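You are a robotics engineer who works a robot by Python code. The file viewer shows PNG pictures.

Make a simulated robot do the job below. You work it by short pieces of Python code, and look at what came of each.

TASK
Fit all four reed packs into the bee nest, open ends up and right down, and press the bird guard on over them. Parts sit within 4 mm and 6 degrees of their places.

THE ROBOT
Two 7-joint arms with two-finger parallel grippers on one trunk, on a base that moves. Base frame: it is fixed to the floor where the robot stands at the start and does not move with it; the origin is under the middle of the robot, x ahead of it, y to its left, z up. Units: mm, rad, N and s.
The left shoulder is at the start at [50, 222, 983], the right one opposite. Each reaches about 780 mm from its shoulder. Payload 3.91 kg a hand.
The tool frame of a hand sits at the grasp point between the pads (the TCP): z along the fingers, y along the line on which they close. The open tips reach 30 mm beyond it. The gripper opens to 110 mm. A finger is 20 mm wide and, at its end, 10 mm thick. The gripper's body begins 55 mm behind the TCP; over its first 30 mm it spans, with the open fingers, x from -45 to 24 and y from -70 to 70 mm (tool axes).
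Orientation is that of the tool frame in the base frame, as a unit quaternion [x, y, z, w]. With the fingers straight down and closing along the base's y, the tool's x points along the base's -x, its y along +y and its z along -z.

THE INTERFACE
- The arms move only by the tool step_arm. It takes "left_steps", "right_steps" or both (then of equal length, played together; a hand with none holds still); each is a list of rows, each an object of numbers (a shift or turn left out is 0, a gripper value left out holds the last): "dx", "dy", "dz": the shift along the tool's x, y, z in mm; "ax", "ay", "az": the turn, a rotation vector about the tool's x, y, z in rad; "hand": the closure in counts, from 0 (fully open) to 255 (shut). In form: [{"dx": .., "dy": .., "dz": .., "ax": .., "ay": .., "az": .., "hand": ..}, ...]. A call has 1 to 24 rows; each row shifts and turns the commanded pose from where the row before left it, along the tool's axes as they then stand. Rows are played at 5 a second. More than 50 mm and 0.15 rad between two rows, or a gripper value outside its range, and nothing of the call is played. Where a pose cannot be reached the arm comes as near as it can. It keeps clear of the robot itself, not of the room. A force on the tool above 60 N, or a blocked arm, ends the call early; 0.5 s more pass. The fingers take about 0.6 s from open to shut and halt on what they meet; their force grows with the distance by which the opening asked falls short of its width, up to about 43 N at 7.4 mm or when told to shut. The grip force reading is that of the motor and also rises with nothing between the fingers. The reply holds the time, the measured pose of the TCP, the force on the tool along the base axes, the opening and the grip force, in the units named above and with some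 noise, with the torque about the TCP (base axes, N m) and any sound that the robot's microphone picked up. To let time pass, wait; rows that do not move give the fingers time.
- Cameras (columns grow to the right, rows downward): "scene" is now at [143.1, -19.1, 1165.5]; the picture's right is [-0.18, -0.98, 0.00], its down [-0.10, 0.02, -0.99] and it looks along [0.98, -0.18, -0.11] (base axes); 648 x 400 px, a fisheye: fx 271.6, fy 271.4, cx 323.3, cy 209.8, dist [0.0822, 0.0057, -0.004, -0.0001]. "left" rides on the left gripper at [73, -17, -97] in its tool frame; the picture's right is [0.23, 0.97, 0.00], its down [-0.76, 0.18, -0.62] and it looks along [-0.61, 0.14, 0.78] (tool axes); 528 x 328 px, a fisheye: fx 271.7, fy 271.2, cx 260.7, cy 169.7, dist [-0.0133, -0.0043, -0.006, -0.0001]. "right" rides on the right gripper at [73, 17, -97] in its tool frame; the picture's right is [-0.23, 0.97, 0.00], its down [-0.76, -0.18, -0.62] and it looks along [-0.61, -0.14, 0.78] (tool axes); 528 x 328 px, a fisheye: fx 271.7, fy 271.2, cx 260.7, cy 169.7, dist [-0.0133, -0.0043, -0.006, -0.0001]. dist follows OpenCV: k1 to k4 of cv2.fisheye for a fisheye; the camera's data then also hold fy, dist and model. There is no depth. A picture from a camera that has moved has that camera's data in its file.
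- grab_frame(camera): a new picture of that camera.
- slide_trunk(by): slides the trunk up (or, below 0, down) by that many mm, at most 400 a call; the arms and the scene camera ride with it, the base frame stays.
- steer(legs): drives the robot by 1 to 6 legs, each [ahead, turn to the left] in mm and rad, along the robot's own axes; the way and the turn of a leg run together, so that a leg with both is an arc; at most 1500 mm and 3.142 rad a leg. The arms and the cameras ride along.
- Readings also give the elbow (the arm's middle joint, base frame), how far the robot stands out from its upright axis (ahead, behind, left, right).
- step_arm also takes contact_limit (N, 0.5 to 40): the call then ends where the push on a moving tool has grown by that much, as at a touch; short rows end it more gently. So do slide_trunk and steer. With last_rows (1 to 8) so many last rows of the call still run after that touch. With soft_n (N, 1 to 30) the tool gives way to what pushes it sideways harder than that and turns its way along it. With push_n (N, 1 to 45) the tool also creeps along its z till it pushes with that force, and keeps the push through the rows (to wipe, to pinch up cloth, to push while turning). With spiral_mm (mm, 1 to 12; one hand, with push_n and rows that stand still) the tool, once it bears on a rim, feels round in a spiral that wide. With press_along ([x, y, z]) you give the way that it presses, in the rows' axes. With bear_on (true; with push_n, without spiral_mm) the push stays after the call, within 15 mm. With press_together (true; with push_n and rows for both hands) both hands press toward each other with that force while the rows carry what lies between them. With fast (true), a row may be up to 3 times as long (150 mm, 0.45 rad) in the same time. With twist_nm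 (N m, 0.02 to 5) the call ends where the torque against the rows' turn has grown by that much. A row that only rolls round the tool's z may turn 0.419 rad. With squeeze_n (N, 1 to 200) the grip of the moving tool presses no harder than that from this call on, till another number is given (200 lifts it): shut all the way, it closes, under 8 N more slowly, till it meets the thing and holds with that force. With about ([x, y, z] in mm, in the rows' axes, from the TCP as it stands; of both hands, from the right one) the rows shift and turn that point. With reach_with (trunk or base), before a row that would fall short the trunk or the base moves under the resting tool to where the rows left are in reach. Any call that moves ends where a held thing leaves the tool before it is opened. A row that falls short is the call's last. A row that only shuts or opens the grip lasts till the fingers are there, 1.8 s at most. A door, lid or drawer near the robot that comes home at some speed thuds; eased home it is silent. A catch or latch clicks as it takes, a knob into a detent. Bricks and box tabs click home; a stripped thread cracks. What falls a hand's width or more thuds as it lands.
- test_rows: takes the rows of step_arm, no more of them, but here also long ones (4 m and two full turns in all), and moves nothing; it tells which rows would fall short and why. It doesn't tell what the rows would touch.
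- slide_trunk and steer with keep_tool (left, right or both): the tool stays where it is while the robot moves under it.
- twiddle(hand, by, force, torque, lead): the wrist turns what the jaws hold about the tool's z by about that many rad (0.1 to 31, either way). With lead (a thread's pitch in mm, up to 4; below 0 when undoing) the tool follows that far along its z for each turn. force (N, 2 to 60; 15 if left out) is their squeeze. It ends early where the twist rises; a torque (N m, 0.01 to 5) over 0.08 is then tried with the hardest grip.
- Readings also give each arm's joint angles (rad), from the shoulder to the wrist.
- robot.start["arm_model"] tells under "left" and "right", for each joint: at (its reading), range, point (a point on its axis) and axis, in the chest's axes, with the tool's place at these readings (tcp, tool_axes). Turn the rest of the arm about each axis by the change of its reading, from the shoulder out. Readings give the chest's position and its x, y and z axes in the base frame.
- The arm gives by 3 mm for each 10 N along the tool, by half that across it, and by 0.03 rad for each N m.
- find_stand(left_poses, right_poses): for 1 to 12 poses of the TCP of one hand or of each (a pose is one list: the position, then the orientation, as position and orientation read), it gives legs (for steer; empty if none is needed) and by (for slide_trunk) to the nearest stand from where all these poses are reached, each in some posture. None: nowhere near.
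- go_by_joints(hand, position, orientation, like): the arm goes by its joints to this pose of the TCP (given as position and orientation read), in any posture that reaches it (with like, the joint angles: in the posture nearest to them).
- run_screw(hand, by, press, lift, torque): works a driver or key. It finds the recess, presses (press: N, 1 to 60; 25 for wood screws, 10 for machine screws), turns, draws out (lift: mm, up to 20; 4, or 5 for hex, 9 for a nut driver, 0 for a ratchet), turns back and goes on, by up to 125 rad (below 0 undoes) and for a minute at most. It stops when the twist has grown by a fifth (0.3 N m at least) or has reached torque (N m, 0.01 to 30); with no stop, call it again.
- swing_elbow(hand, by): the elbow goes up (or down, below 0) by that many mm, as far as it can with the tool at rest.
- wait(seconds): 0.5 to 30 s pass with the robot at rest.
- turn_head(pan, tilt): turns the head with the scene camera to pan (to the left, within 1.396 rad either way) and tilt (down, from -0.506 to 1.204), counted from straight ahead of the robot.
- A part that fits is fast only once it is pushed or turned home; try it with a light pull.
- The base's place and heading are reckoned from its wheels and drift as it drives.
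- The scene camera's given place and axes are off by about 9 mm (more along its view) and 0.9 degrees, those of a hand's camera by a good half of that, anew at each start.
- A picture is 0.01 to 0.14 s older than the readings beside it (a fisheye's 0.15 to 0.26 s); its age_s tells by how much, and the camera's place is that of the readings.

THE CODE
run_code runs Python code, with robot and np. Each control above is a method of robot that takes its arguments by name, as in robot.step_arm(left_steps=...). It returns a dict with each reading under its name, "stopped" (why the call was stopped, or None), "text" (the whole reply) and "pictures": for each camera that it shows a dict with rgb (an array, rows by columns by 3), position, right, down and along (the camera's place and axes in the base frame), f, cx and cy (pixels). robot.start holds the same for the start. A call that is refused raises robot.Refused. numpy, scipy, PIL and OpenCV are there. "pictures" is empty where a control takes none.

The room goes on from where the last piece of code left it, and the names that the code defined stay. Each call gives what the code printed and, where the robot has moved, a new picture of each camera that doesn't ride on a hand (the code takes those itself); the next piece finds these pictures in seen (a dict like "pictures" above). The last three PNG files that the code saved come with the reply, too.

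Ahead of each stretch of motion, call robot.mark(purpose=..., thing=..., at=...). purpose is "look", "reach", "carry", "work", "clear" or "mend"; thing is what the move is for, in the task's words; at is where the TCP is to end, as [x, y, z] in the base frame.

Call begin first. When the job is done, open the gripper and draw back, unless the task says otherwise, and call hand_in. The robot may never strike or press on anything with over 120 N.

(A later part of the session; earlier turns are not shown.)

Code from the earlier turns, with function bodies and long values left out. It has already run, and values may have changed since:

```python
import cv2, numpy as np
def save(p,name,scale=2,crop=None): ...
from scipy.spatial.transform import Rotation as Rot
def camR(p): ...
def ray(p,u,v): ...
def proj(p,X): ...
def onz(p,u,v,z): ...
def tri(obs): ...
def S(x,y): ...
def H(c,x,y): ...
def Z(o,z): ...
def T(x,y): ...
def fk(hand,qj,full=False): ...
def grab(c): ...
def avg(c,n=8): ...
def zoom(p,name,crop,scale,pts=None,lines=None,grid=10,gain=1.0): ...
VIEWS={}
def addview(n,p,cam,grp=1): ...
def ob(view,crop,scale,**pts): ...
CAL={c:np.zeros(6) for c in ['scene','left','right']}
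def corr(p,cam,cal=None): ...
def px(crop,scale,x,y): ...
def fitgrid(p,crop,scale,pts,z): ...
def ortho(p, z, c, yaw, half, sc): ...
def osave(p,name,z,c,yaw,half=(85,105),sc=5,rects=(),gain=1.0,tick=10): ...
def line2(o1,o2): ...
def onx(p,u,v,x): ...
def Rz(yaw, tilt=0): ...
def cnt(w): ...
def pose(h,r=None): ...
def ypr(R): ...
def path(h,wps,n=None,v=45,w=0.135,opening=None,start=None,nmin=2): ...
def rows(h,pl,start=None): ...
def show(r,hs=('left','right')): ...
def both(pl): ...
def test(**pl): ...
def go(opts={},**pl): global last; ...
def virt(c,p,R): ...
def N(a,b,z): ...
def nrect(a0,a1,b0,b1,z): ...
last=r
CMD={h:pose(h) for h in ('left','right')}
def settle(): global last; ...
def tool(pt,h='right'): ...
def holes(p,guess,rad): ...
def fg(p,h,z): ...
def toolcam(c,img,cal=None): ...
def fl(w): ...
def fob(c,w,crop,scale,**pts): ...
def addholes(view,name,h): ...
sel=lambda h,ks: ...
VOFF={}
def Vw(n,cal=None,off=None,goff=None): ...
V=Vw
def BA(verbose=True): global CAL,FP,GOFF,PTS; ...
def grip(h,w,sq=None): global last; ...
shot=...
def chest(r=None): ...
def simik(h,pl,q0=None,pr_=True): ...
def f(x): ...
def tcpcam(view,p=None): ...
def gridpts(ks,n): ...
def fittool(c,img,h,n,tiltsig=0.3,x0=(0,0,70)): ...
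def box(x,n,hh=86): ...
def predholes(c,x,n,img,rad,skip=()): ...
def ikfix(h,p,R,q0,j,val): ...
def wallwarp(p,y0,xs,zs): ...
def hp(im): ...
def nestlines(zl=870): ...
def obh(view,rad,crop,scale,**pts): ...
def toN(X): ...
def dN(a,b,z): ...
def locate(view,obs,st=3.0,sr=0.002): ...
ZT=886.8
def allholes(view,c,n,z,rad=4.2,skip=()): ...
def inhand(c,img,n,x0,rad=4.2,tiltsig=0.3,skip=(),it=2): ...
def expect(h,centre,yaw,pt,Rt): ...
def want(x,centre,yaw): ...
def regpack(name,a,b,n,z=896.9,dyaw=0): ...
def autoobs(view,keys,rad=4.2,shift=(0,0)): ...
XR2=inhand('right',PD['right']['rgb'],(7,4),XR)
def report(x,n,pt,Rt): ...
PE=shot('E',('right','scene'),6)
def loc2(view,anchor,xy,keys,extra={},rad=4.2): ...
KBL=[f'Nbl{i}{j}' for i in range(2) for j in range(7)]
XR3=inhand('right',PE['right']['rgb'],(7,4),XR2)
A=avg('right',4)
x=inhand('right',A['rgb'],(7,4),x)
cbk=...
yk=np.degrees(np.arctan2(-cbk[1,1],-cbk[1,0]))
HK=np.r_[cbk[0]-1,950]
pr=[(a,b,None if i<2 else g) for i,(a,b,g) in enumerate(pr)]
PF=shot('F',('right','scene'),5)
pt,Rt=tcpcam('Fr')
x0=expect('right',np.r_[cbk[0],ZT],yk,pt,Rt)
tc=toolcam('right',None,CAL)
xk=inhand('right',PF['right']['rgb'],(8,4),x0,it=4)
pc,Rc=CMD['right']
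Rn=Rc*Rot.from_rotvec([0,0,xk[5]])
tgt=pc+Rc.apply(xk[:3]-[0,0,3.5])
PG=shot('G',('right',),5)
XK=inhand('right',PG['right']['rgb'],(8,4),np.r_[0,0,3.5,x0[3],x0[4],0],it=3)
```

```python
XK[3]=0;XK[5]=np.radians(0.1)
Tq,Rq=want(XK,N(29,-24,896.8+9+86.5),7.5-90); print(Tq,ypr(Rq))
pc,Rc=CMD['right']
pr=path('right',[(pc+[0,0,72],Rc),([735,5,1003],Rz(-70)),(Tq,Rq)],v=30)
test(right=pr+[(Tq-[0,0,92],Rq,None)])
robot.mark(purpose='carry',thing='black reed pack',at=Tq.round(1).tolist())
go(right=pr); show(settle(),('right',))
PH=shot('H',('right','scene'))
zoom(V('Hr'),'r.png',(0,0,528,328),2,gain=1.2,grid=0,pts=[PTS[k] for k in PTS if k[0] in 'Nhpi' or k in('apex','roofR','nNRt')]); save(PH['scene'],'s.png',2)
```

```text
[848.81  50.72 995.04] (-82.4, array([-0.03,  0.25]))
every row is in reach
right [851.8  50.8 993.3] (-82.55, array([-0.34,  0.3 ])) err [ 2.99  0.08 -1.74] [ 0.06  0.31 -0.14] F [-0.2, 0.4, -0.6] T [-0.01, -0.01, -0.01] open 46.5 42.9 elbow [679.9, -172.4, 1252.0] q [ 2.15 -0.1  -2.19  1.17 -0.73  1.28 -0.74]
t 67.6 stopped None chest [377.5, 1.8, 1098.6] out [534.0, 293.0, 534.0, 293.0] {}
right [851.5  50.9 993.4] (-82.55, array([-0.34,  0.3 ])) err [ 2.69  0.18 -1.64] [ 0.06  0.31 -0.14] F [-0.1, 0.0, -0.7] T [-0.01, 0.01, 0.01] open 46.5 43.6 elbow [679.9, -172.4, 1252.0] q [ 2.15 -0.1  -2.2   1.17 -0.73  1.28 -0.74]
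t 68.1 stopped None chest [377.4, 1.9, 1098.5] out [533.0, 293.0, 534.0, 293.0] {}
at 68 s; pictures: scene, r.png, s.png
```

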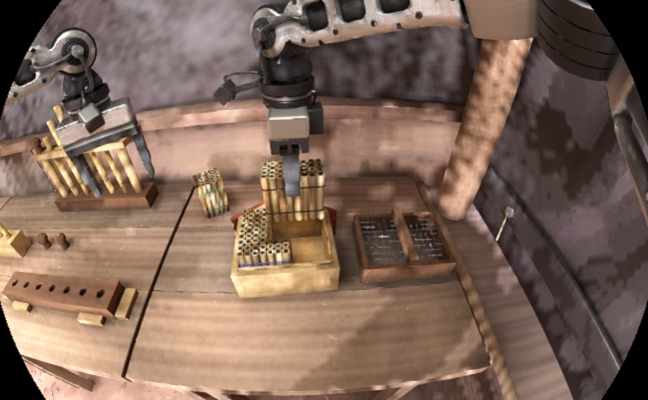

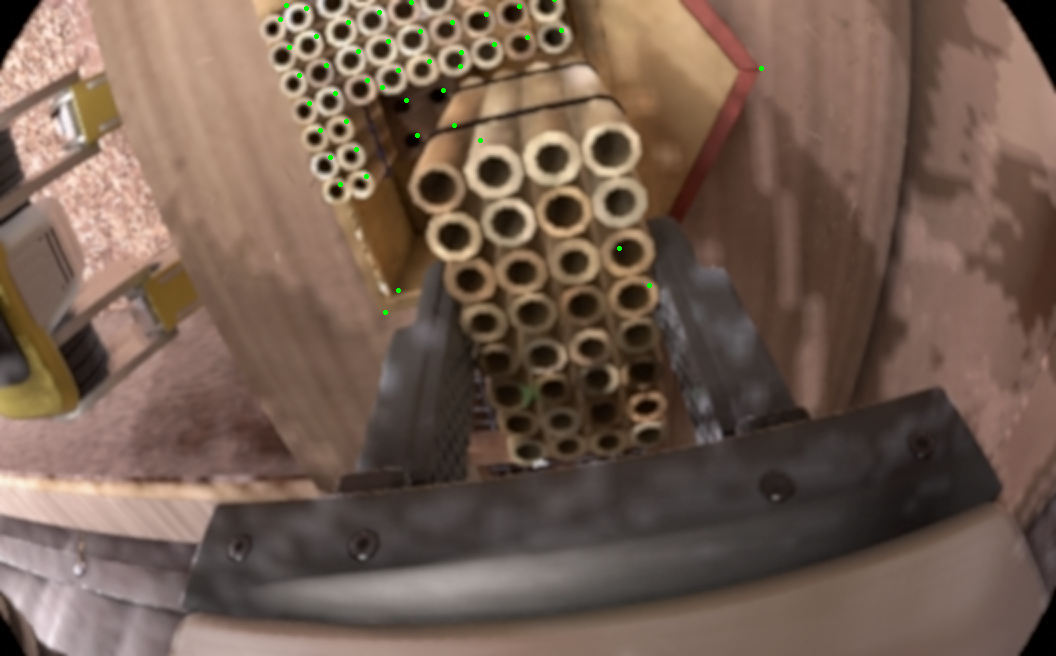

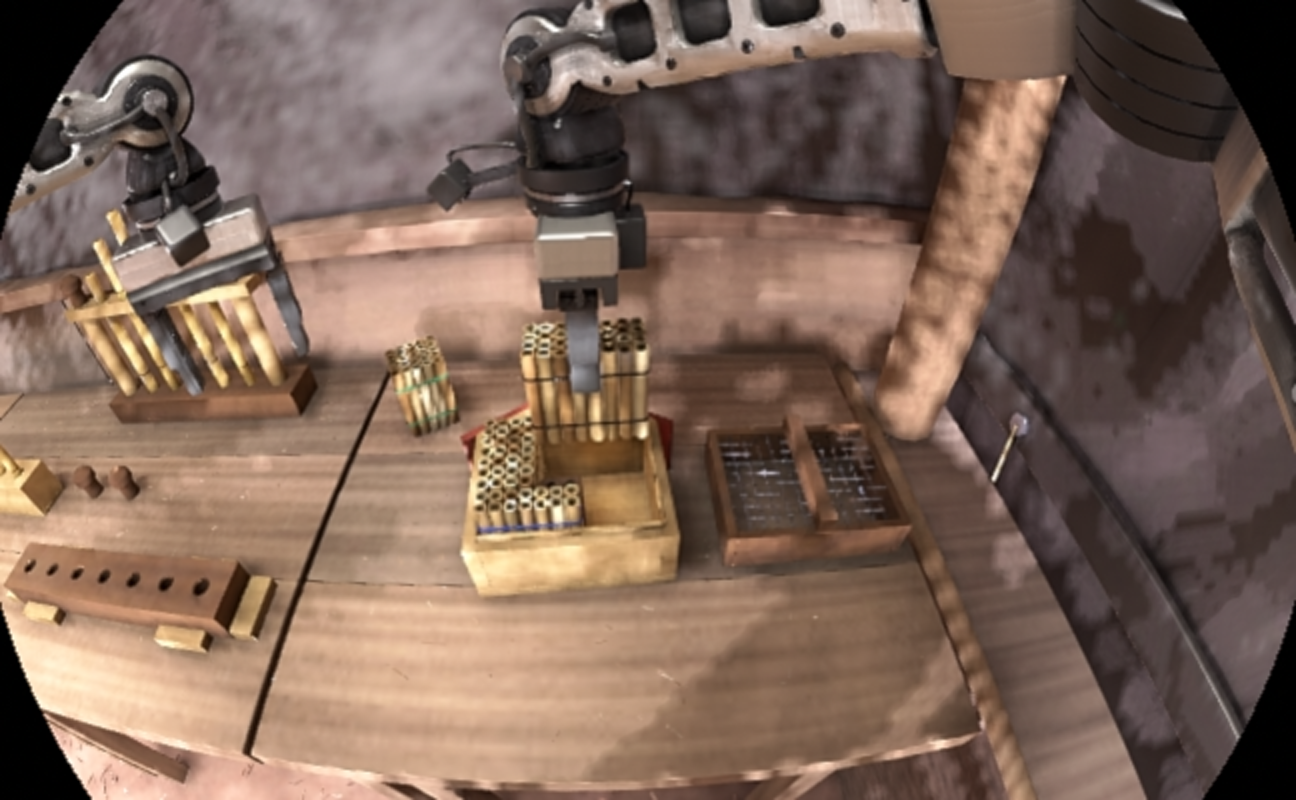

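```python
def vis(view,keys,m=7):
    return [k for k in keys if (lambda uv:m<uv[0]<528-m and m<uv[1]<240)(proj(V(view),PTS[k]))]
KBR=[f'Nbr{i}{j}' for i in range(7) for j in range(4)]
ks=vis('Hr',KBL+KBR); print(ks)
pt,Rt=loc2('Hr','Nbl00',(335,190),ks,dict(apex=(757,72),hNR=(413,140),hFL=(438,96)))
XK2=inhand('right',PH['right']['rgb'],(8,4),XK); Lb=report(XK2,(8,4),pt,Rt)
zoom(V('Hr'),'r.png',(120,0,400,180),3.8,gain=1.3,grid=20,lines=[nrect(-54.7,54.7,-73,73,872),nrect(-29,5,-11,23,866),Lb[1],Lb[3]],pts=[PTS[k] for k in ks])
zoom(V('Hs'),'s.png',(220,150,350,305),6.5,lines=[nrect(-54.7,54.7,-73,73,872),nrect(-54.1,-31.6,-10.4,72.1,896.9),nrect(-29.7,52.8,25.8,72.3,896.9)]+Lb,gain=1.1)
```

```text
['Nbl00', 'Nbl01', 'Nbl02', 'Nbl03', 'Nbl04', 'Nbl05', 'Nbl06', 'Nbl10', 'Nbl11', 'Nbl12', 'Nbl13', 'Nbl14', 'Nbl15', 'Nbr00', 'Nbr01', 'Nbr02', 'Nbr10', 'Nbr11', 'Nbr20', 'Nbr21', 'Nbr30', 'Nbr31', 'Nbr40', 'Nbr50', 'Nbr60']
shift [-2.95  2.96]
view offset [ 3.04  2.26 -1.37] [-0.07  0.03 -0.14] res {'Nbl00': [-0.5, 0.3], 'Nbl01': [0.1, -0.1], 'Nbl02': [-0.3, 0.1], 'Nbl03': [-0.2, 0.1], 'Nbl04': [0.0, -0.0], 'Nbl05': [0.5, -0.1], 'Nbl06': [0.4, -0.3], 'Nbl10': [0.2, 0.1], 'Nbl11': [-0.3, 0.4], 'Nbl12': [0.2, -0.1], 'Nbl13': [-0.1, 0.0], 'Nbl14': [-0.2, 0.1], 'Nbl15': [0.5, -0.3], 'Nbr00': [0.5, -0.5], 'Nbr01': [0.2, -0.3], 'Nbr02': [-0.0, -0.2], 'Nbr10': [-0.3, 0.1], 'Nbr11': [0.1, -0.2], 'Nbr20': [0.0, -0.3], 'Nbr21': [0.1, -0.1], 'Nbr30': [-0.2, 0.1], 'Nbr31': [-0.3, -0.1], 'Nbr40': [0.1, 0.1], 'Nbr50': [-0.0, -0.1], 'Nbr60': [0.3, 0.0], 'apex': [-0.3, 0.1], 'hNR': [-0.5, 1.0], 'hFL': [-0.4, 0.6]}
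view offset [ 3.04  2.26 -1.37] [-0.07  0.03 -0.14] res {'Nbl00': [-0.5, 0.3], 'Nbl01': [0.1, -0.1], 'Nbl02': [-0.3, 0.1], 'Nbl03': [-0.2, 0.1], 'Nbl04': [0.0, -0.0], 'Nbl05': [0.5, -0.1], 'Nbl06': [0.4, -0.3], 'Nbl10': [0.2, 0.1], 'Nbl11': [-0.3, 0.4], 'Nbl12': [0.2, -0.1], 'Nbl13': [-0.1, 0.0], 'Nbl14': [-0.2, 0.1], 'Nbl15': [0.5, -0.3], 'Nbr00': [0.5, -0.5], 'Nbr01': [0.2, -0.3], 'Nbr02': [-0.0, -0.2], 'Nbr10': [-0.3, 0.1], 'Nbr11': [0.1, -0.2], 'Nbr20': [0.0, -0.3], 'Nbr21': [0.1, -0.1], 'Nbr30': [-0.2, 0.1], 'Nbr31': [-0.3, -0.1], 'Nbr40': [0.1, 0.1], 'Nbr50': [-0.0, -0.1], 'Nbr60': [0.3, 0.0], 'apex': [-0.3, 0.1], 'hNR': [-0.5, 1.0], 'hFL': [-0.4, 0.6]}
tcp [ 32.88 -22.16 992.12] (-82.5, array([-0.38,  0.19])) reading [ 31.9  -23.62 993.4 ] cmd [ 29.22 -23.45 995.04]
in tool [-0.71 -0.23  3.01] [-0.22 -0.2   0.33] rms px 0.67
[[56.1, 24.3, 989.1], [9.6, 24.5, 989.2], [9.1, -70.0, 989.1], [55.6, -70.2, 989.0]] centre [ 32.62 -22.86 989.11]
[[55.9, 24.3, 902.6], [9.4, 24.6, 902.7], [8.9, -69.9, 902.6], [55.4, -70.2, 902.5]] centre [ 32.43 -22.81 902.61]
at 68 s; pictures: r.png, s.png
```

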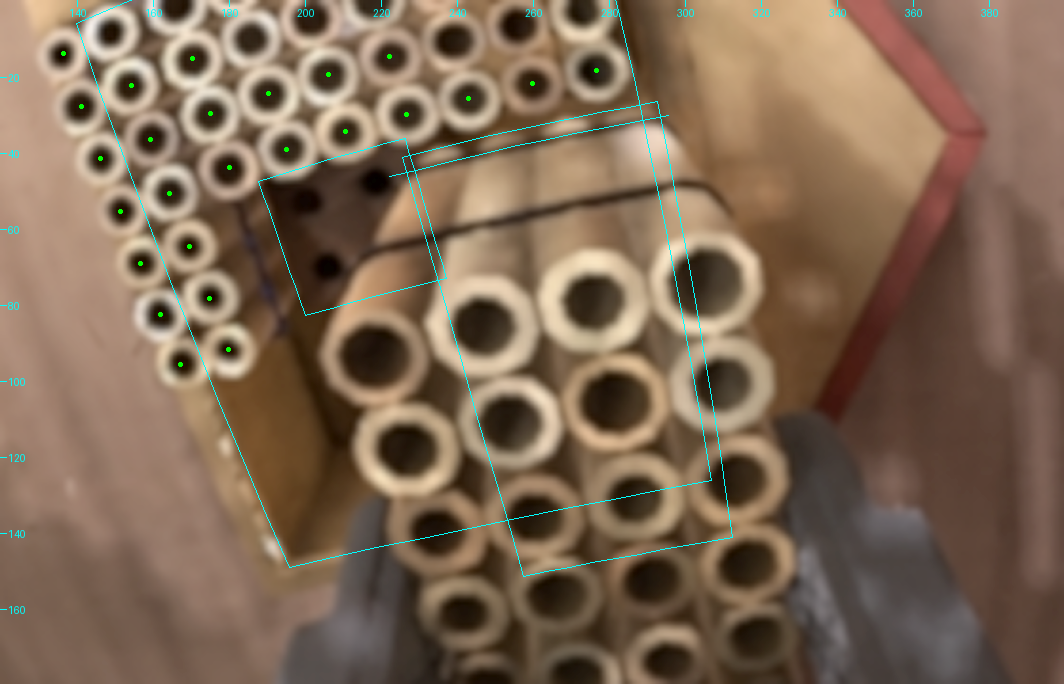

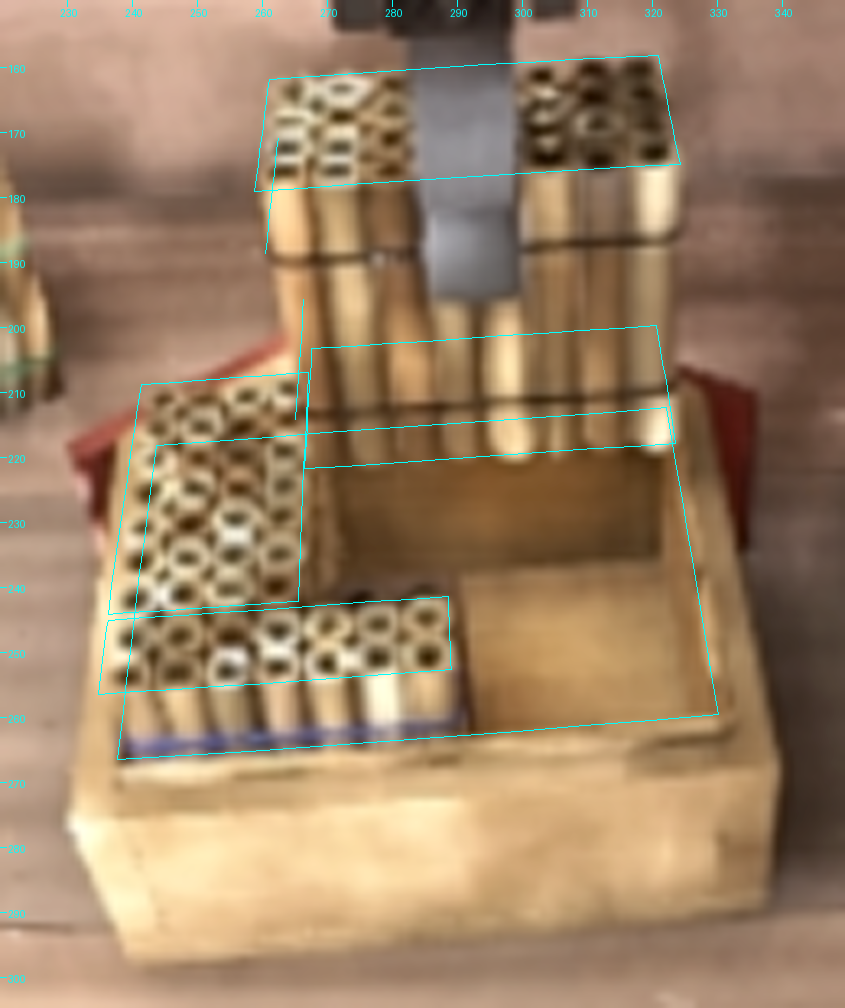

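```python
pc,Rc=CMD['right']; Rn=Rot.from_euler('z',0.2,degrees=True)*Rc
tgt=pc+dN(-1.3,-1.6,-87.5)
robot.mark(purpose='carry',thing='black reed pack',at=tgt.round(1).tolist())
pr=path('right',[(pc+dN(-1.5,-1.2,-4),Rn),(pc+dN(-2.3,-1.0,-20),Rn),(pc+dN(-2.2,-1.0,-46),Rn),(tgt,Rn)],v=5.5)
go({'contact_limit':6},right=pr); show(settle(),('right',)); print(last['right_mean force'])
PI=shot('I',('right','scene'),6)
zoom(V('Ir'),'r.png',(0,0,528,328),2,gain=1.2,grid=0,pts=[PTS[k] for k in PTS if k[0] in 'Nhpi' or k in('apex','roofR','nNRt')]); zoom(V('Is'),'s.png',(220,150,350,305),6,lines=[nrect(-54.7,54.7,-73,73,872)],gain=1.1)
```

```text
right [848.9  51.2 907. ] (-82.14, array([-0.28,  0.55])) err [ 1.17  2.23 -0.54] [0.3  0.25 0.07] F [0.4, 3.1, 0.6] T [0.07, 0.0, 0.04] open 46.5 43.2 elbow [704.2, -174.4, 1207.5] q [ 1.99 -0.09 -2.22  1.24 -0.89  1.13 -0.67]
t 72.1 stopped None chest [377.4, 2.1, 1098.8] out [531.0, 293.0, 534.0, 293.0] {}
right [848.9  51.2 906.9] (-82.14, array([-0.28,  0.55])) err [ 1.17  2.23 -0.64] [0.3  0.25 0.07] F [0.1, 3.1, -0.3] T [0.05, 0.01, 0.09] open 46.5 43.2 elbow [704.2, -174.8, 1207.4] q [ 1.99 -0.09 -2.22  1.24 -0.89  1.13 -0.67]
t 72.7 stopped None chest [377.4, 2.1, 1098.8] out [531.0, 293.0, 534.0, 293.0] {}
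[-0.85, 2.42, 0.3]
at 73 s; pictures: scene, r.png, s.png
```

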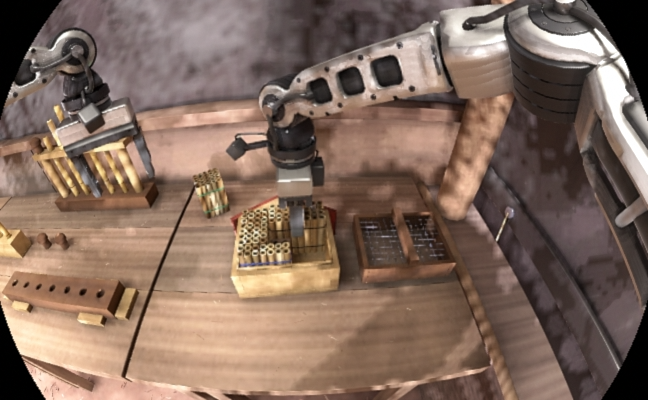

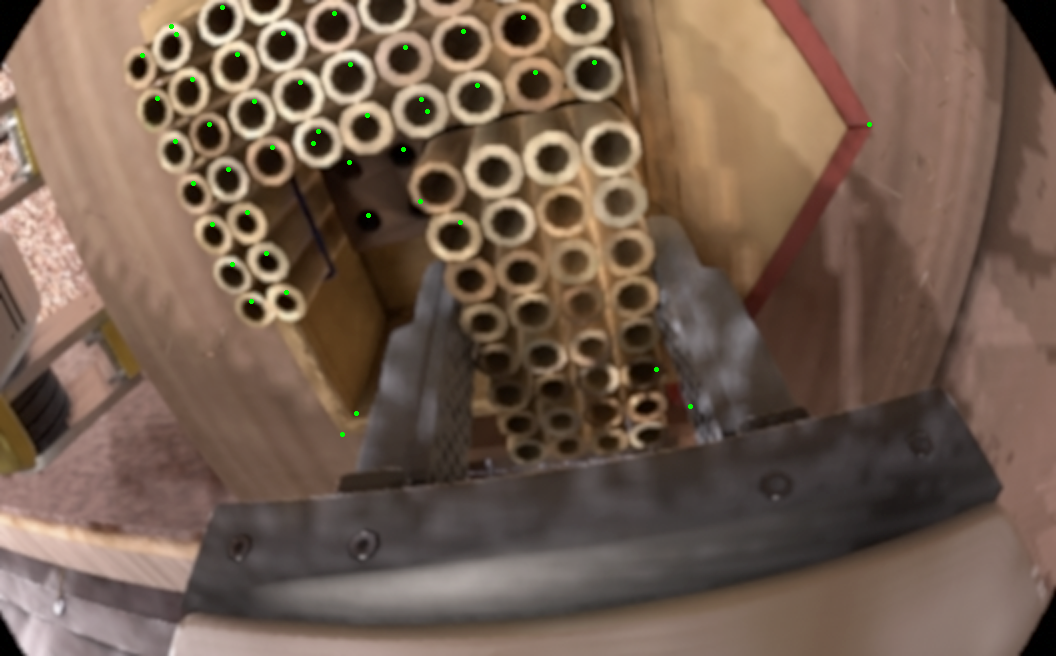

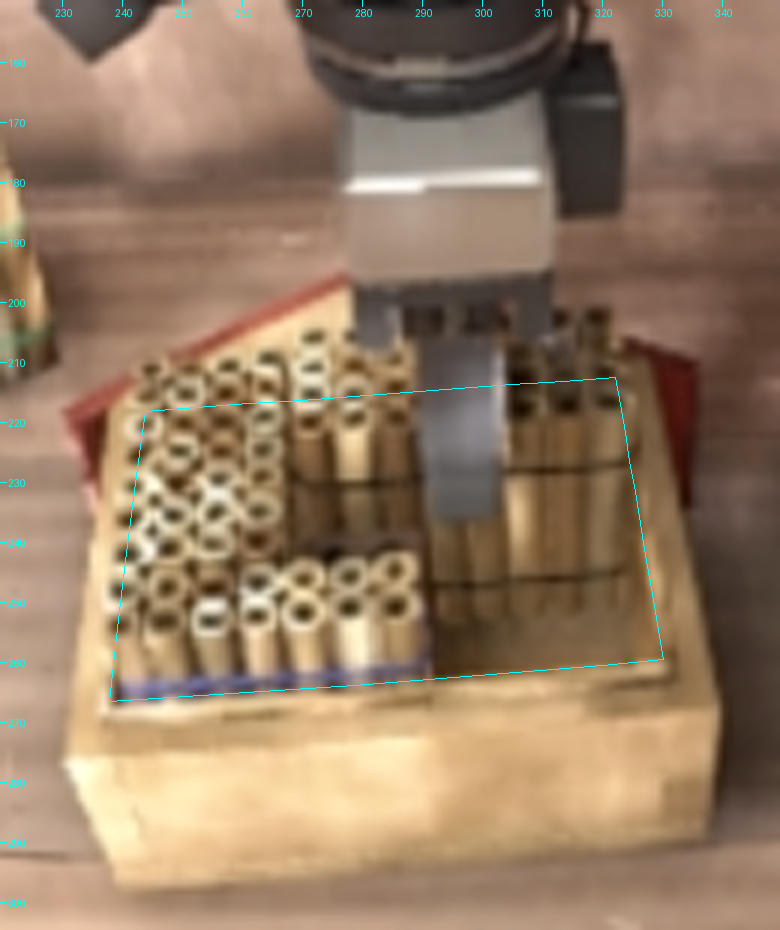

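```python
robot.mark(purpose='clear',thing='black reed pack',at=CMD['right'][0].round(1).tolist())
grip('right',58); settle(); PJ=shot('J',('right',),5); save(PJ['right'],'r.png',2)
ks=vis('Jr',KBL+KBR,14)
pt,Rt=loc2('Jr','Nbl00',(254,309),ks,dict(apex=(868,126),hNR=(369,220),hFL=(402,153)))
x=XK2.copy(); x[2]+=7; x=inhand('right',PJ['right']['rgb'],(8,4),x,it=3); Lb=report(x,(8,4),pt,Rt)
```

```text
right [849.8  49.7 909.1] (-82.14, array([-0.28,  0.55])) err [2.07 0.73 1.56] [0.3  0.25 0.07] F [-0.3, -0.6, -0.7] T [-0.02, -0.04, 0.03] open 57.6 0.0 elbow [703.6, -169.7, 1208.6] q [ 1.99 -0.09 -2.22  1.24 -0.89  1.13 -0.67]
t 73.3 stopped None chest [377.4, 1.9, 1098.8] out [532.0, 293.0, 534.0, 293.0] {}
shift [1.81 4.86]
view offset [ 1.66  1.97 -0.95] [-0.16  0.17 -0.23] res {'Nbl00': [-0.5, 0.6], 'Nbl01': [0.3, -0.3], 'Nbl02': [-0.3, 0.5], 'Nbl03': [-0.5, 0.4], 'Nbl04': [-0.2, 0.1], 'Nbl05': [0.8, -0.4], 'Nbl06': [0.4, -0.3], 'Nbl10': [0.2, -0.0], 'Nbl11': [-0.4, 1.2], 'Nbl12': [0.3, -0.0], 'Nbl13': [-0.4, 0.5], 'Nbl14': [-0.5, 0.7], 'Nbl15': [0.9, -0.4], 'Nbl16': [1.4, -0.5], 'Nbr00': [0.8, -0.8], 'Nbr01': [0.4, -0.6], 'Nbr02': [0.1, -0.3], 'Nbr10': [-0.6, 0.7], 'Nbr11': [0.2, -0.3], 'Nbr12': [-0.1, -0.2], 'Nbr20': [0.1, -0.2], 'Nbr21': [0.4, -0.4], 'Nbr30': [-0.4, 0.5], 'Nbr31': [-0.5, 0.1], 'Nbr40': [0.1, 0.2], 'Nbr50': [0.2, 0.1], 'Nbr60': [0.4, 0.1], 'apex': [-0.3, -0.7], 'hNR': [-2.5, 0.0], 'hFL': [-1.9, 0.6]}
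view offset [ 1.66  1.97 -0.95] [-0.16  0.17 -0.23] res {'Nbl00': [-0.5, 0.6], 'Nbl01': [0.3, -0.3], 'Nbl02': [-0.3, 0.5], 'Nbl03': [-0.5, 0.4], 'Nbl04': [-0.2, 0.1], 'Nbl05': [0.8, -0.4], 'Nbl06': [0.4, -0.3], 'Nbl10': [0.2, -0.0], 'Nbl11': [-0.4, 1.2], 'Nbl12': [0.3, -0.0], 'Nbl13': [-0.4, 0.5], 'Nbl14': [-0.5, 0.7], 'Nbl15': [0.9, -0.4], 'Nbl16': [1.4, -0.5], 'Nbr00': [0.8, -0.8], 'Nbr01': [0.4, -0.6], 'Nbr02': [0.1, -0.3], 'Nbr10': [-0.6, 0.7], 'Nbr11': [0.2, -0.3], 'Nbr12': [-0.1, -0.2], 'Nbr20': [0.1, -0.2], 'Nbr21': [0.4, -0.4], 'Nbr30': [-0.4, 0.5], 'Nbr31': [-0.5, 0.1], 'Nbr40': [0.1, 0.2], 'Nbr50': [0.2, 0.1], 'Nbr60': [0.4, 0.1], 'apex': [-0.3, -0.7], 'hNR': [-2.5, 0.0], 'hFL': [-1.9, 0.6]}
tcp [ 30.54 -24.76 906.86] (-82.23, array([-0.4,  0.4])) reading [ 30.   -24.28 909.1 ] cmd [ 27.92 -25.05 907.54]
in tool [ 1.3  -0.06 10.76] [-0.29 -0.29  0.16] rms px 0.68
[[53.6, 23.9, 896.2], [7.1, 23.8, 896.3], [7.2, -70.7, 896.0], [53.7, -70.6, 896.0]] centre [ 30.41 -23.38 896.11]
[[53.5, 24.2, 809.7], [7.0, 24.1, 809.8], [7.2, -70.4, 809.5], [53.7, -70.3, 809.5]] centre [ 30.33 -23.14 809.61]
at 74 s; pictures: scene, r.png
```

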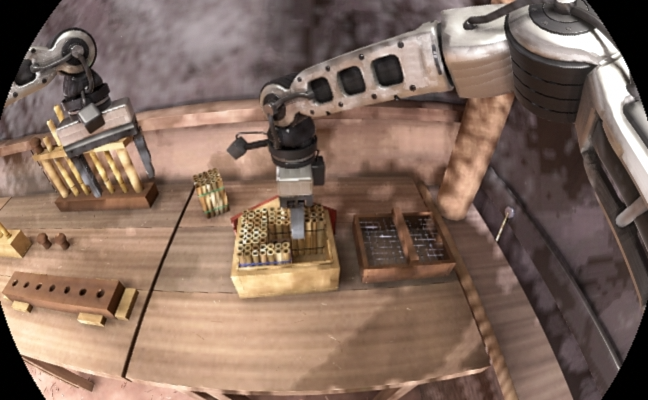

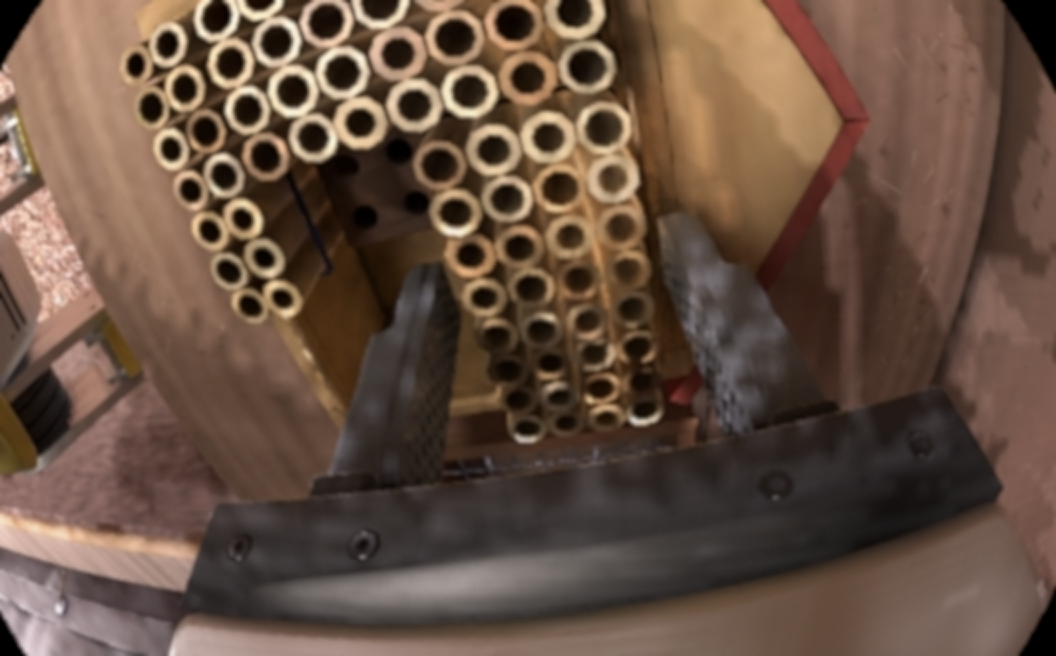

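```python
regpack('Nbk',30.4,-23.4,(4,8))
d_=V('Dl'); print('rack base corner',onz(d_,*px((0,0),2,485,355),830),'post',onz(d_,*px((0,0),2,490,420),830))
gr=fitgrid(V('Dl'),(0,0),2,{(0,0):(176,233),(1,0):(194,236),(2,0):(214,239),(3,0):(233,241),(4,0):(254,243),(0,4):(186,308),(0,2):(181,272)},ZT)
GC=np.mean([PTS[k][:2] for k in ('gFL','gFR','gNL','gNR')],0); print(GC)
yg=31.5; HG=np.r_[gr[0]+11.4*np.array([np.cos(np.radians(yg)),np.sin(np.radians(yg))]),952]
pc,Rc=CMD['right']; HR=np.r_[GC+[-2,-15],960]
pr=path('right',[(pc+[0,0,42],Rc),([850,-50,975],Rz(-45)),(HR,Rz(4.3))],v=38,opening=46)
pr=[(a,b,None if i<3 else g) for i,(a,b,g) in enumerate(pr)]
pl=path('left',[([935,285,995],Rz(yg)),(HG,Rz(yg))],v=25,opening=88)
pl=[(*CMD['left'],None)]*(len(pr)-len(pl))+pl
simik('right',pr[2::2]); print(len(pr))
Tg=N(-23.7+11.4,-41.2,995)
test(right=pr,left=pl+[(HG-[0,0,62],Rz(yg),None),(HG+[0,0,50],Rz(yg),None),(Tg,Rz(7.5),None),(Tg-[0,0,92],Rz(7.5),None)])
```

```text
rack base corner [946.69 427.85 830.  ] post [990.99 471.8  830.  ]
centre [970.82 260.49] pitch [11.97 12.08] size [59.87 60.41] ang 122.3 30.8 res 0.48
[ 848.47 -146.96]
[848.  38. 961.] [ 2.08 -0.03 -2.15  1.27 -0.87  1.23 -0.83] elb [ 694. -192. 1233.] wr [ 848.   38. 1151.] cam [ 827.  108. 1058.] 
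[849.  -8. 972.] [ 2.1   0.12 -2.13  1.39 -0.93  1.25 -1.1 ] elb [ 691. -237. 1240.] wr [ 849.   -8. 1162.] cam [ 811.   54. 1069.] 
[850. -54. 975.] [ 2.11  0.26 -2.12  1.49 -0.99  1.27 -1.39] elb [ 685. -279. 1240.] wr [ 850.  -54. 1165.] cam [ 797.   -4. 1072.] 
[850. -90. 974.] [ 2.11  0.38 -2.11  1.56 -1.05  1.29 -1.67] elb [ 678. -312. 1235.] wr [ 850.  -90. 1164.] cam [ 785.  -56. 1071.] 
[ 849. -124.  971.] [ 2.1   0.48 -2.11  1.61 -1.1   1.31 -1.96] elb [ 670. -341. 1227.] wr [ 849. -124. 1161.] cam [ 778. -107. 1068.] 
[ 847. -155.  963.] [ 2.08  0.58 -2.11  1.65 -1.16  1.32 -2.24] elb [ 661. -366. 1217.] wr [ 847. -155. 1153.] cam [ 774. -156. 1060.] 
14
every row is in reach
at 74 s; pictures: scene
```

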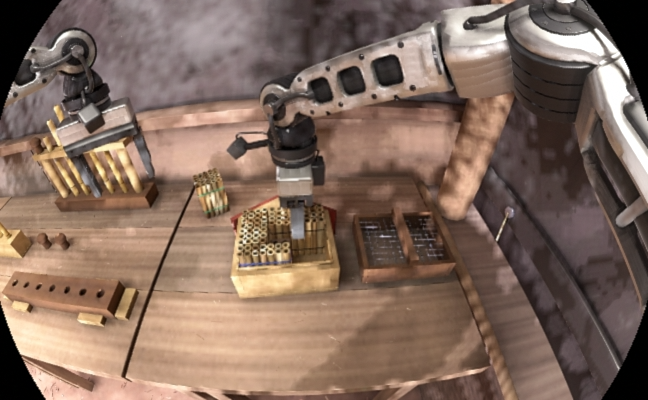

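```python
robot.mark(purpose='reach',thing='green reed pack',at=HG.round(1).tolist())
go(right=pr,left=pl); show(settle())
PK=shot('K')
save(PK['right'],'r.png',2); save(PK['left'],'l.png',2); save(PK['scene'],'s.png',2)
```

```text
right [ 847.1 -160.7  960.2] (4.36, array([-0.11, -0.  ])) err [0.63 1.26 0.2 ] [-0.    0.11  0.06] F [-1.0, 1.0, 0.4] T [-0.02, 0.01, -0.02] open 46.4 0.0 elbow [658.7, -372.6, 1208.5] q [ 2.06  0.6  -2.09  1.65 -1.18  1.33 -2.31]
left [977.8 264.3 952.7] (31.43, array([-0.02, -0.36])) err [-2.74 -2.15  0.7 ] [-0.36  0.02 -0.07] F [-0.4, -0.1, 0.4] T [0.01, 0.01, -0.02] open 88.1 0.1 elbow [695.7, 330.5, 1158.7] q [ 1.81  0.41 -2.02  0.77 -1.16  1.49 -2.31]
t 77.2 stopped None chest [376.4, 1.7, 1098.4] out [654.0, 293.0, 393.0, 449.0] {}
left [977.9 264.1 952.6] (31.43, array([-0.02, -0.36])) err [-2.64 -2.35  0.6 ] [-0.36  0.02 -0.07] F [-0.8, -0.2, -0.6] T [-0.02, 0.01, -0.01] open 88.1 0.0 elbow [697.0, 328.5, 1161.8] q [ 1.81  0.41 -2.02  0.77 -1.16  1.49 -2.31]
right [ 848.6 -160.7  959.4] (4.36, array([-0.22, -0.12])) err [ 2.13  1.26 -0.6 ] [-0.12  0.22  0.06] F [0.1, 0.2, -0.3] T [0.01, -0.01, -0.01] open 46.4 0.2 elbow [657.6, -371.5, 1211.0] q [ 2.06  0.6  -2.09  1.65 -1.18  1.33 -2.31]
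t 77.7 stopped None chest [376.4, 1.7, 1098.4] out [654.0, 293.0, 393.0, 448.0] {}
at 78 s; pictures: scene, r.png, l.png, s.png
```

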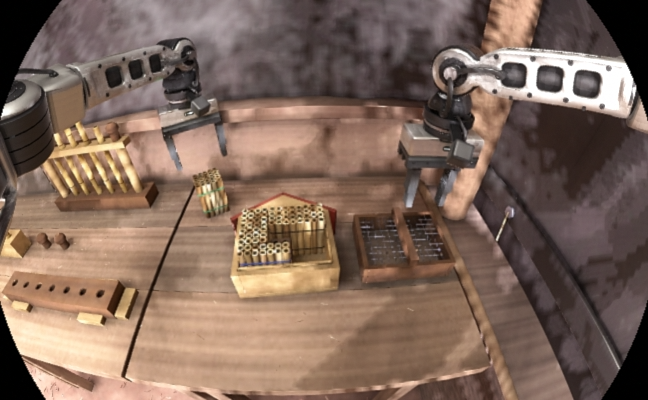

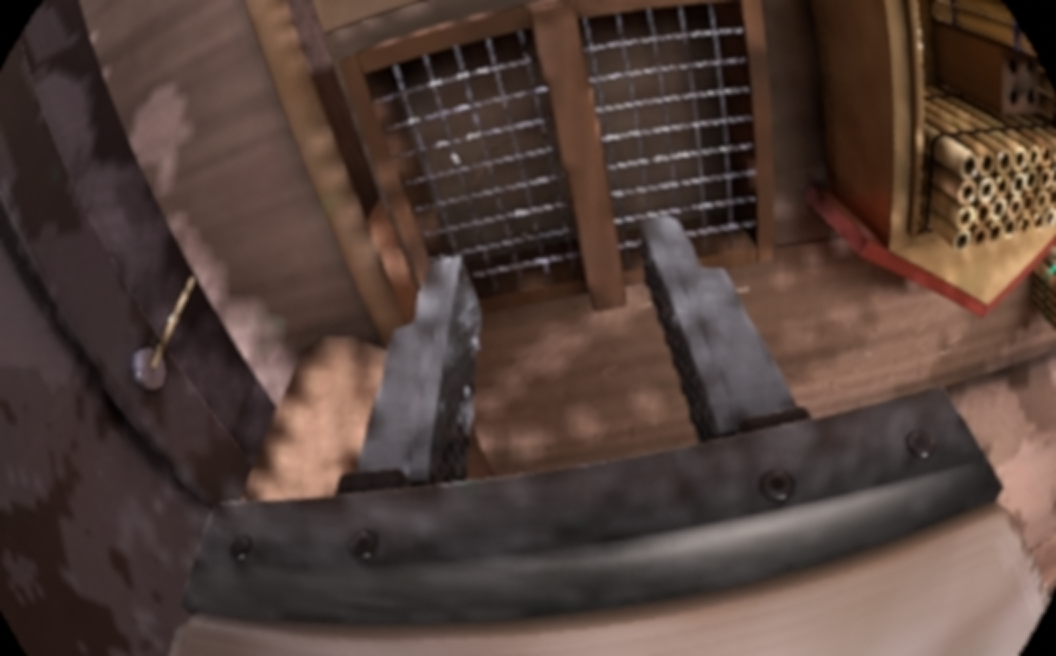

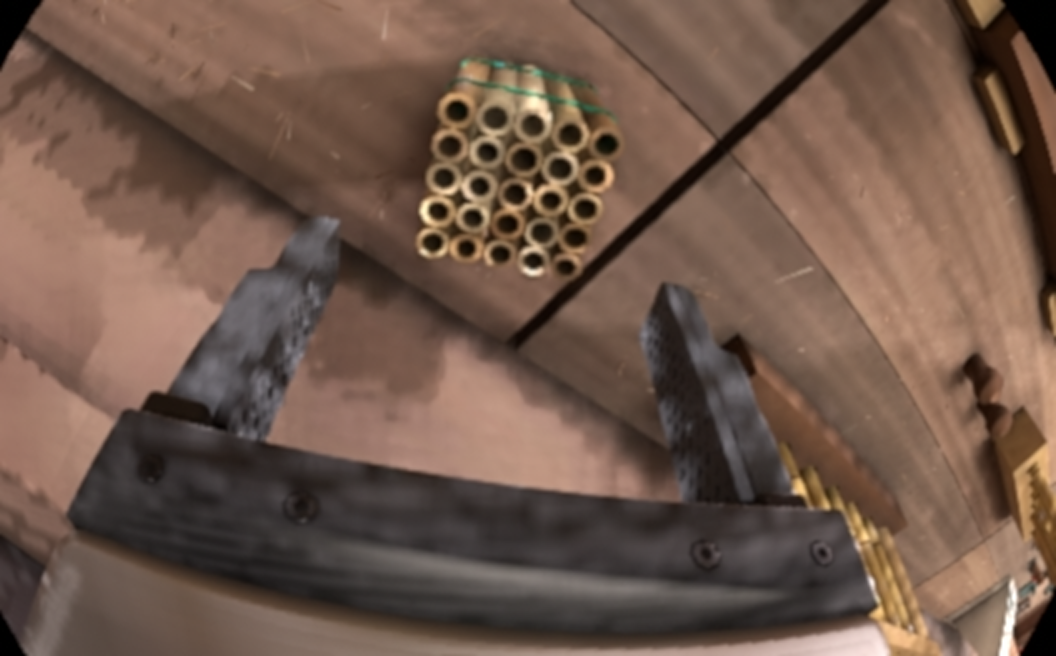

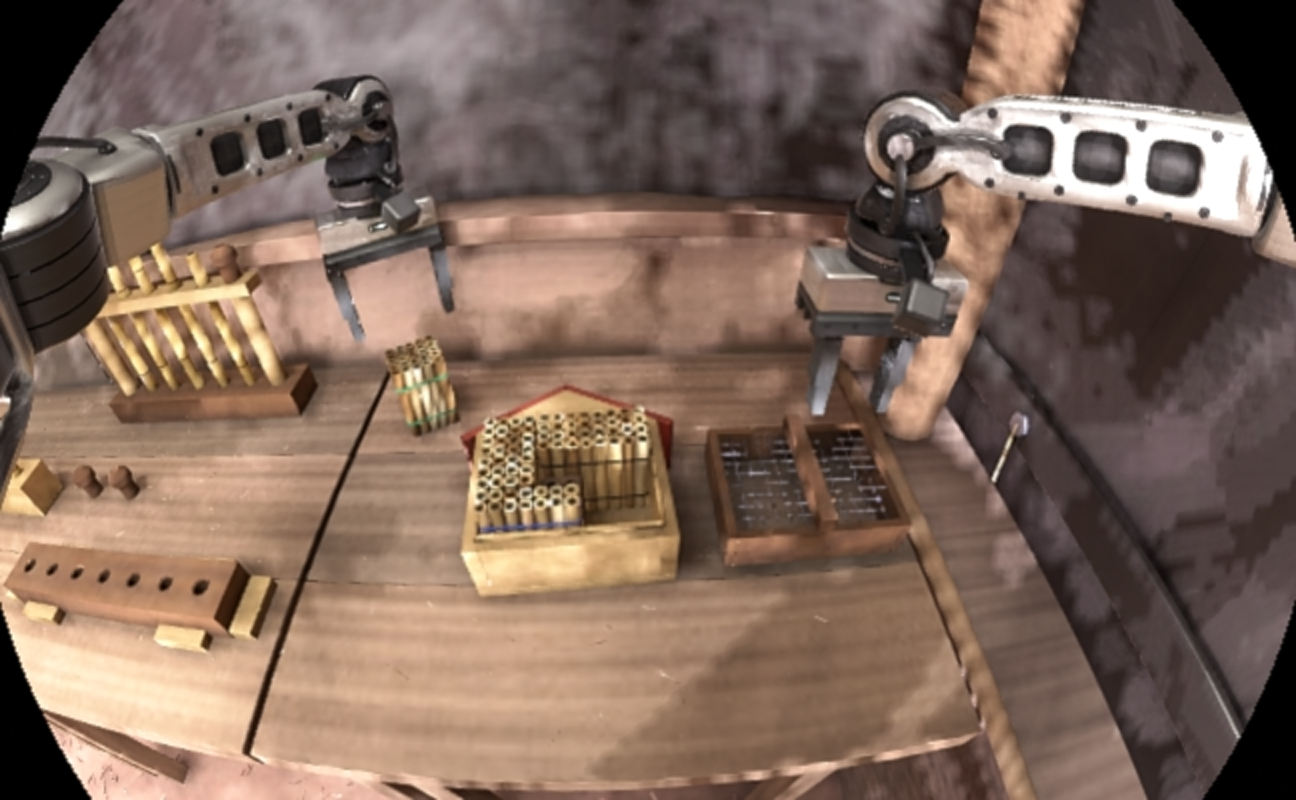

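```python
g={(0,0):(456,110),(0,4):(606,144),(4,0):(432,242),(4,4):(566,266),(2,2):(517,192)}
x0=fittool('left',PK['left']['rgb'],{k:px((0,0),2,*v) for k,v in g.items()},(5,5),0.3)
xg=inhand('left',PK['left']['rgb'],(5,5),x0,it=3)
pc,Rc=CMD['left']; Rn=Rc*Rot.from_rotvec([0,0,xg[5]]); tgt=pc+Rc.apply(xg[:3]-[11.4,0,4])
print(tgt)
robot.mark(purpose='reach',thing='green reed pack',at=tgt.round(1).tolist())
go(left=path('left',[(tgt+[0,0,35],Rn),(tgt,Rn)],v=17))
grip('left',0,40); settle(); PL=shot('L',('left',),5)
XG=inhand('left',PL['left']['rgb'],(5,5),np.r_[11.4,0,4,0,xg[4],0],it=3)
zoom(toolcam('left',PL['left']['rgb'],CAL),'l.png',(130,20,370,250),4,lines=box(XG,(5,5)),gain=1.3,grid=20)
```

```text
in tool [11.81  2.07 65.71] [0.04 0.05 0.36] rms px 0.4558283001911399
in tool [11.63  2.1  66.03] [0.09 0.06 0.45] rms px 0.27
[979.24 268.12 889.97]
left [975.9 267.2 890.8] (30.96, array([-0.22, -0.06])) err [-3.34 -0.92  0.83] [-0.06  0.22 -0.09] F [-0.5, 0.0, 0.8] T [0.0, -0.02, 0.02] open 88.1 0.0 elbow [699.1, 332.3, 1131.9] q [ 1.73  0.42 -2.09  0.81 -1.15  1.36 -2.31]
t 79.0 stopped None chest [376.4, 1.7, 1098.1] out [652.0, 293.0, 397.0, 448.0] {}
left [976.  267.1 891. ] (30.96, array([-0.22, -0.06])) err [-3.24 -1.02  1.03] [-0.06  0.22 -0.09] F [-0.2, 0.0, 0.2] T [-0.02, -0.03, 0.0] open 58.3 43.1 elbow [699.1, 332.3, 1131.9] q [ 1.73  0.42 -2.09  0.81 -1.15  1.36 -2.31]
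t 80.0 stopped None chest [376.4, 1.7, 1098.1] out [652.0, 293.0, 396.0, 448.0] {}
in tool [11.55  0.18  2.51] [ 0.23  0.19 -0.22] rms px 0.53
at 81 s; pictures: scene, l.png
```

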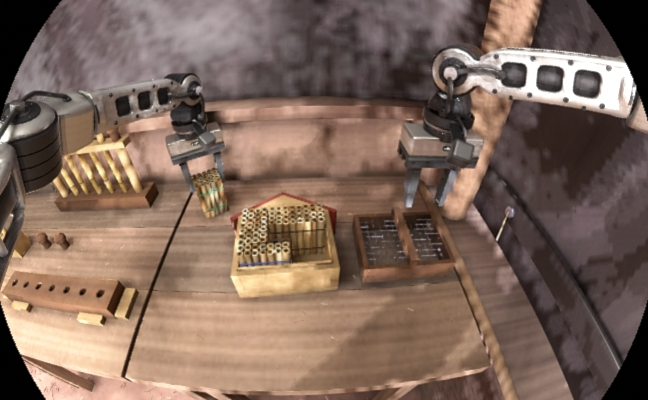

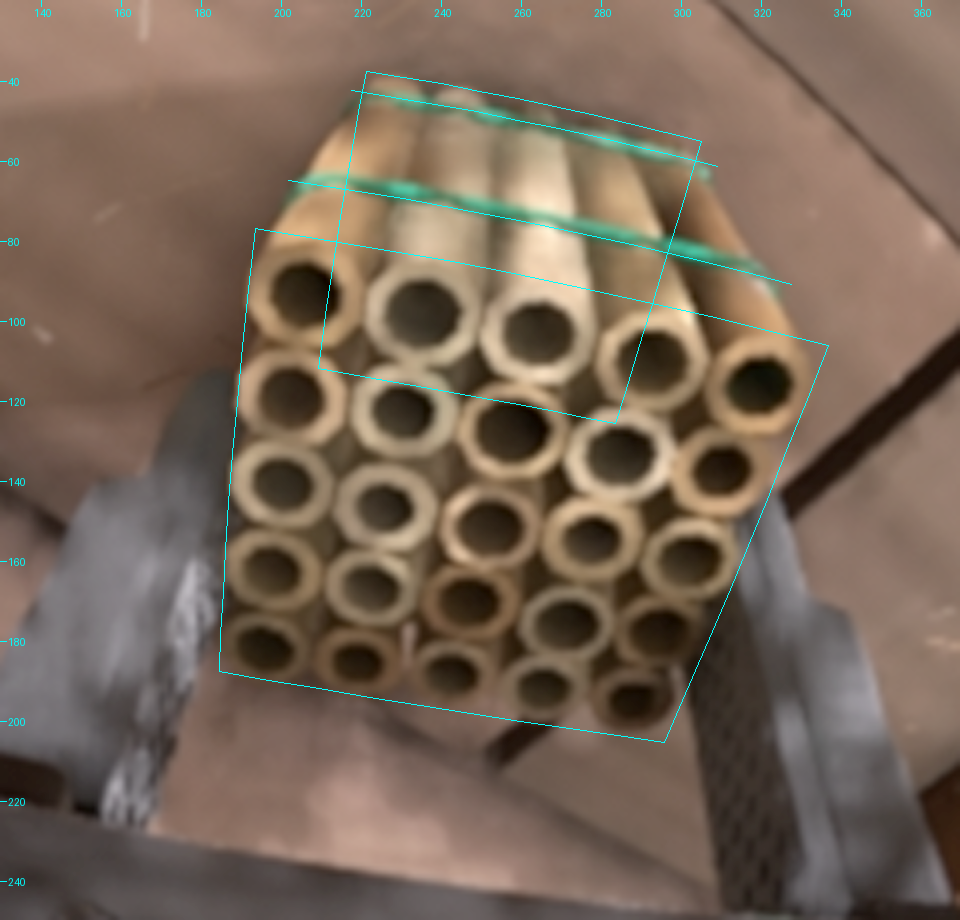

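```python
XG[3]=0;XG[5]=0
Tq,Rq=want(XG,N(-23.7,-41.2,896.8+10+86.5),7.5); print(Tq,ypr(Rq))
pc,Rc=CMD['left']; Tq=Tq+[1.5,0.5,0]
pl=path('left',[(pc+[-3,-3,72],Rc),([935,205,1008],Rz(26)),([835,68,1008],Rz(11)),(Tq,Rq)],v=32)
t=robot.test_rows(**both({'left':pl+[(Tq-[0,0,92],Rq,None)]}))['text']; print(t,len(pl))
if 'every row' in t:
    robot.mark(purpose='carry',thing='green reed pack',at=Tq.round(1).tolist())
    go(left=pl); show(settle())
    PM=shot('M')
    zoom(V('Ml'),'l.png',(0,0,528,328),2,gain=1.2,grid=0,pts=[PTS[k] for k in PTS if k[0] in 'Nhpi' or k in('apex','roofR','nNRt','nNLt')]); save(PM['scene'],'s.png',2); save(PM['right'],'r.png',2)
```

```text
[810.13  27.54 995.85] (7.5, array([0.19, 0.03]))
every row is in reach 14
left [810.4  27.5 995. ] (7.45, array([0.23, 0.01])) err [-1.23 -0.54 -0.85] [-0.01 -0.04 -0.05] F [-0.3, -0.4, -0.9] T [0.02, 0.0, -0.01] open 58.3 43.1 elbow [685.3, 283.7, 1230.0] q [ 2.06  0.26 -1.92  1.58 -1.09  1.38 -1.83]
t 83.7 stopped None chest [376.7, 2.1, 1096.4] out [518.0, 293.0, 344.0, 448.0] {}
left [810.4  27.6 995.2] (7.45, array([0.23, 0.01])) err [-1.23 -0.44 -0.65] [-0.01 -0.04 -0.05] F [0.7, 0.3, -0.6] T [-0.02, 0.0, 0.02] open 58.3 43.5 elbow [685.3, 283.7, 1230.0] q [ 2.07  0.26 -1.92  1.57 -1.09  1.38 -1.83]
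right [ 848.6 -160.6  959.4] (4.36, array([-0.22, -0.12])) err [ 2.13  1.36 -0.6 ] [-0.12  0.22  0.06] F [0.9, -0.2, 0.4] T [-0.01, -0.01, 0.02] open 46.4 0.1 elbow [661.7, -372.1, 1207.9] q [ 2.06  0.6  -2.09  1.65 -1.17  1.34 -2.31]
t 84.2 stopped None chest [376.7, 2.2, 1096.4] out [518.0, 293.0, 344.0, 448.0] {}
at 84 s; pictures: scene, l.png, s.png, r.png
```

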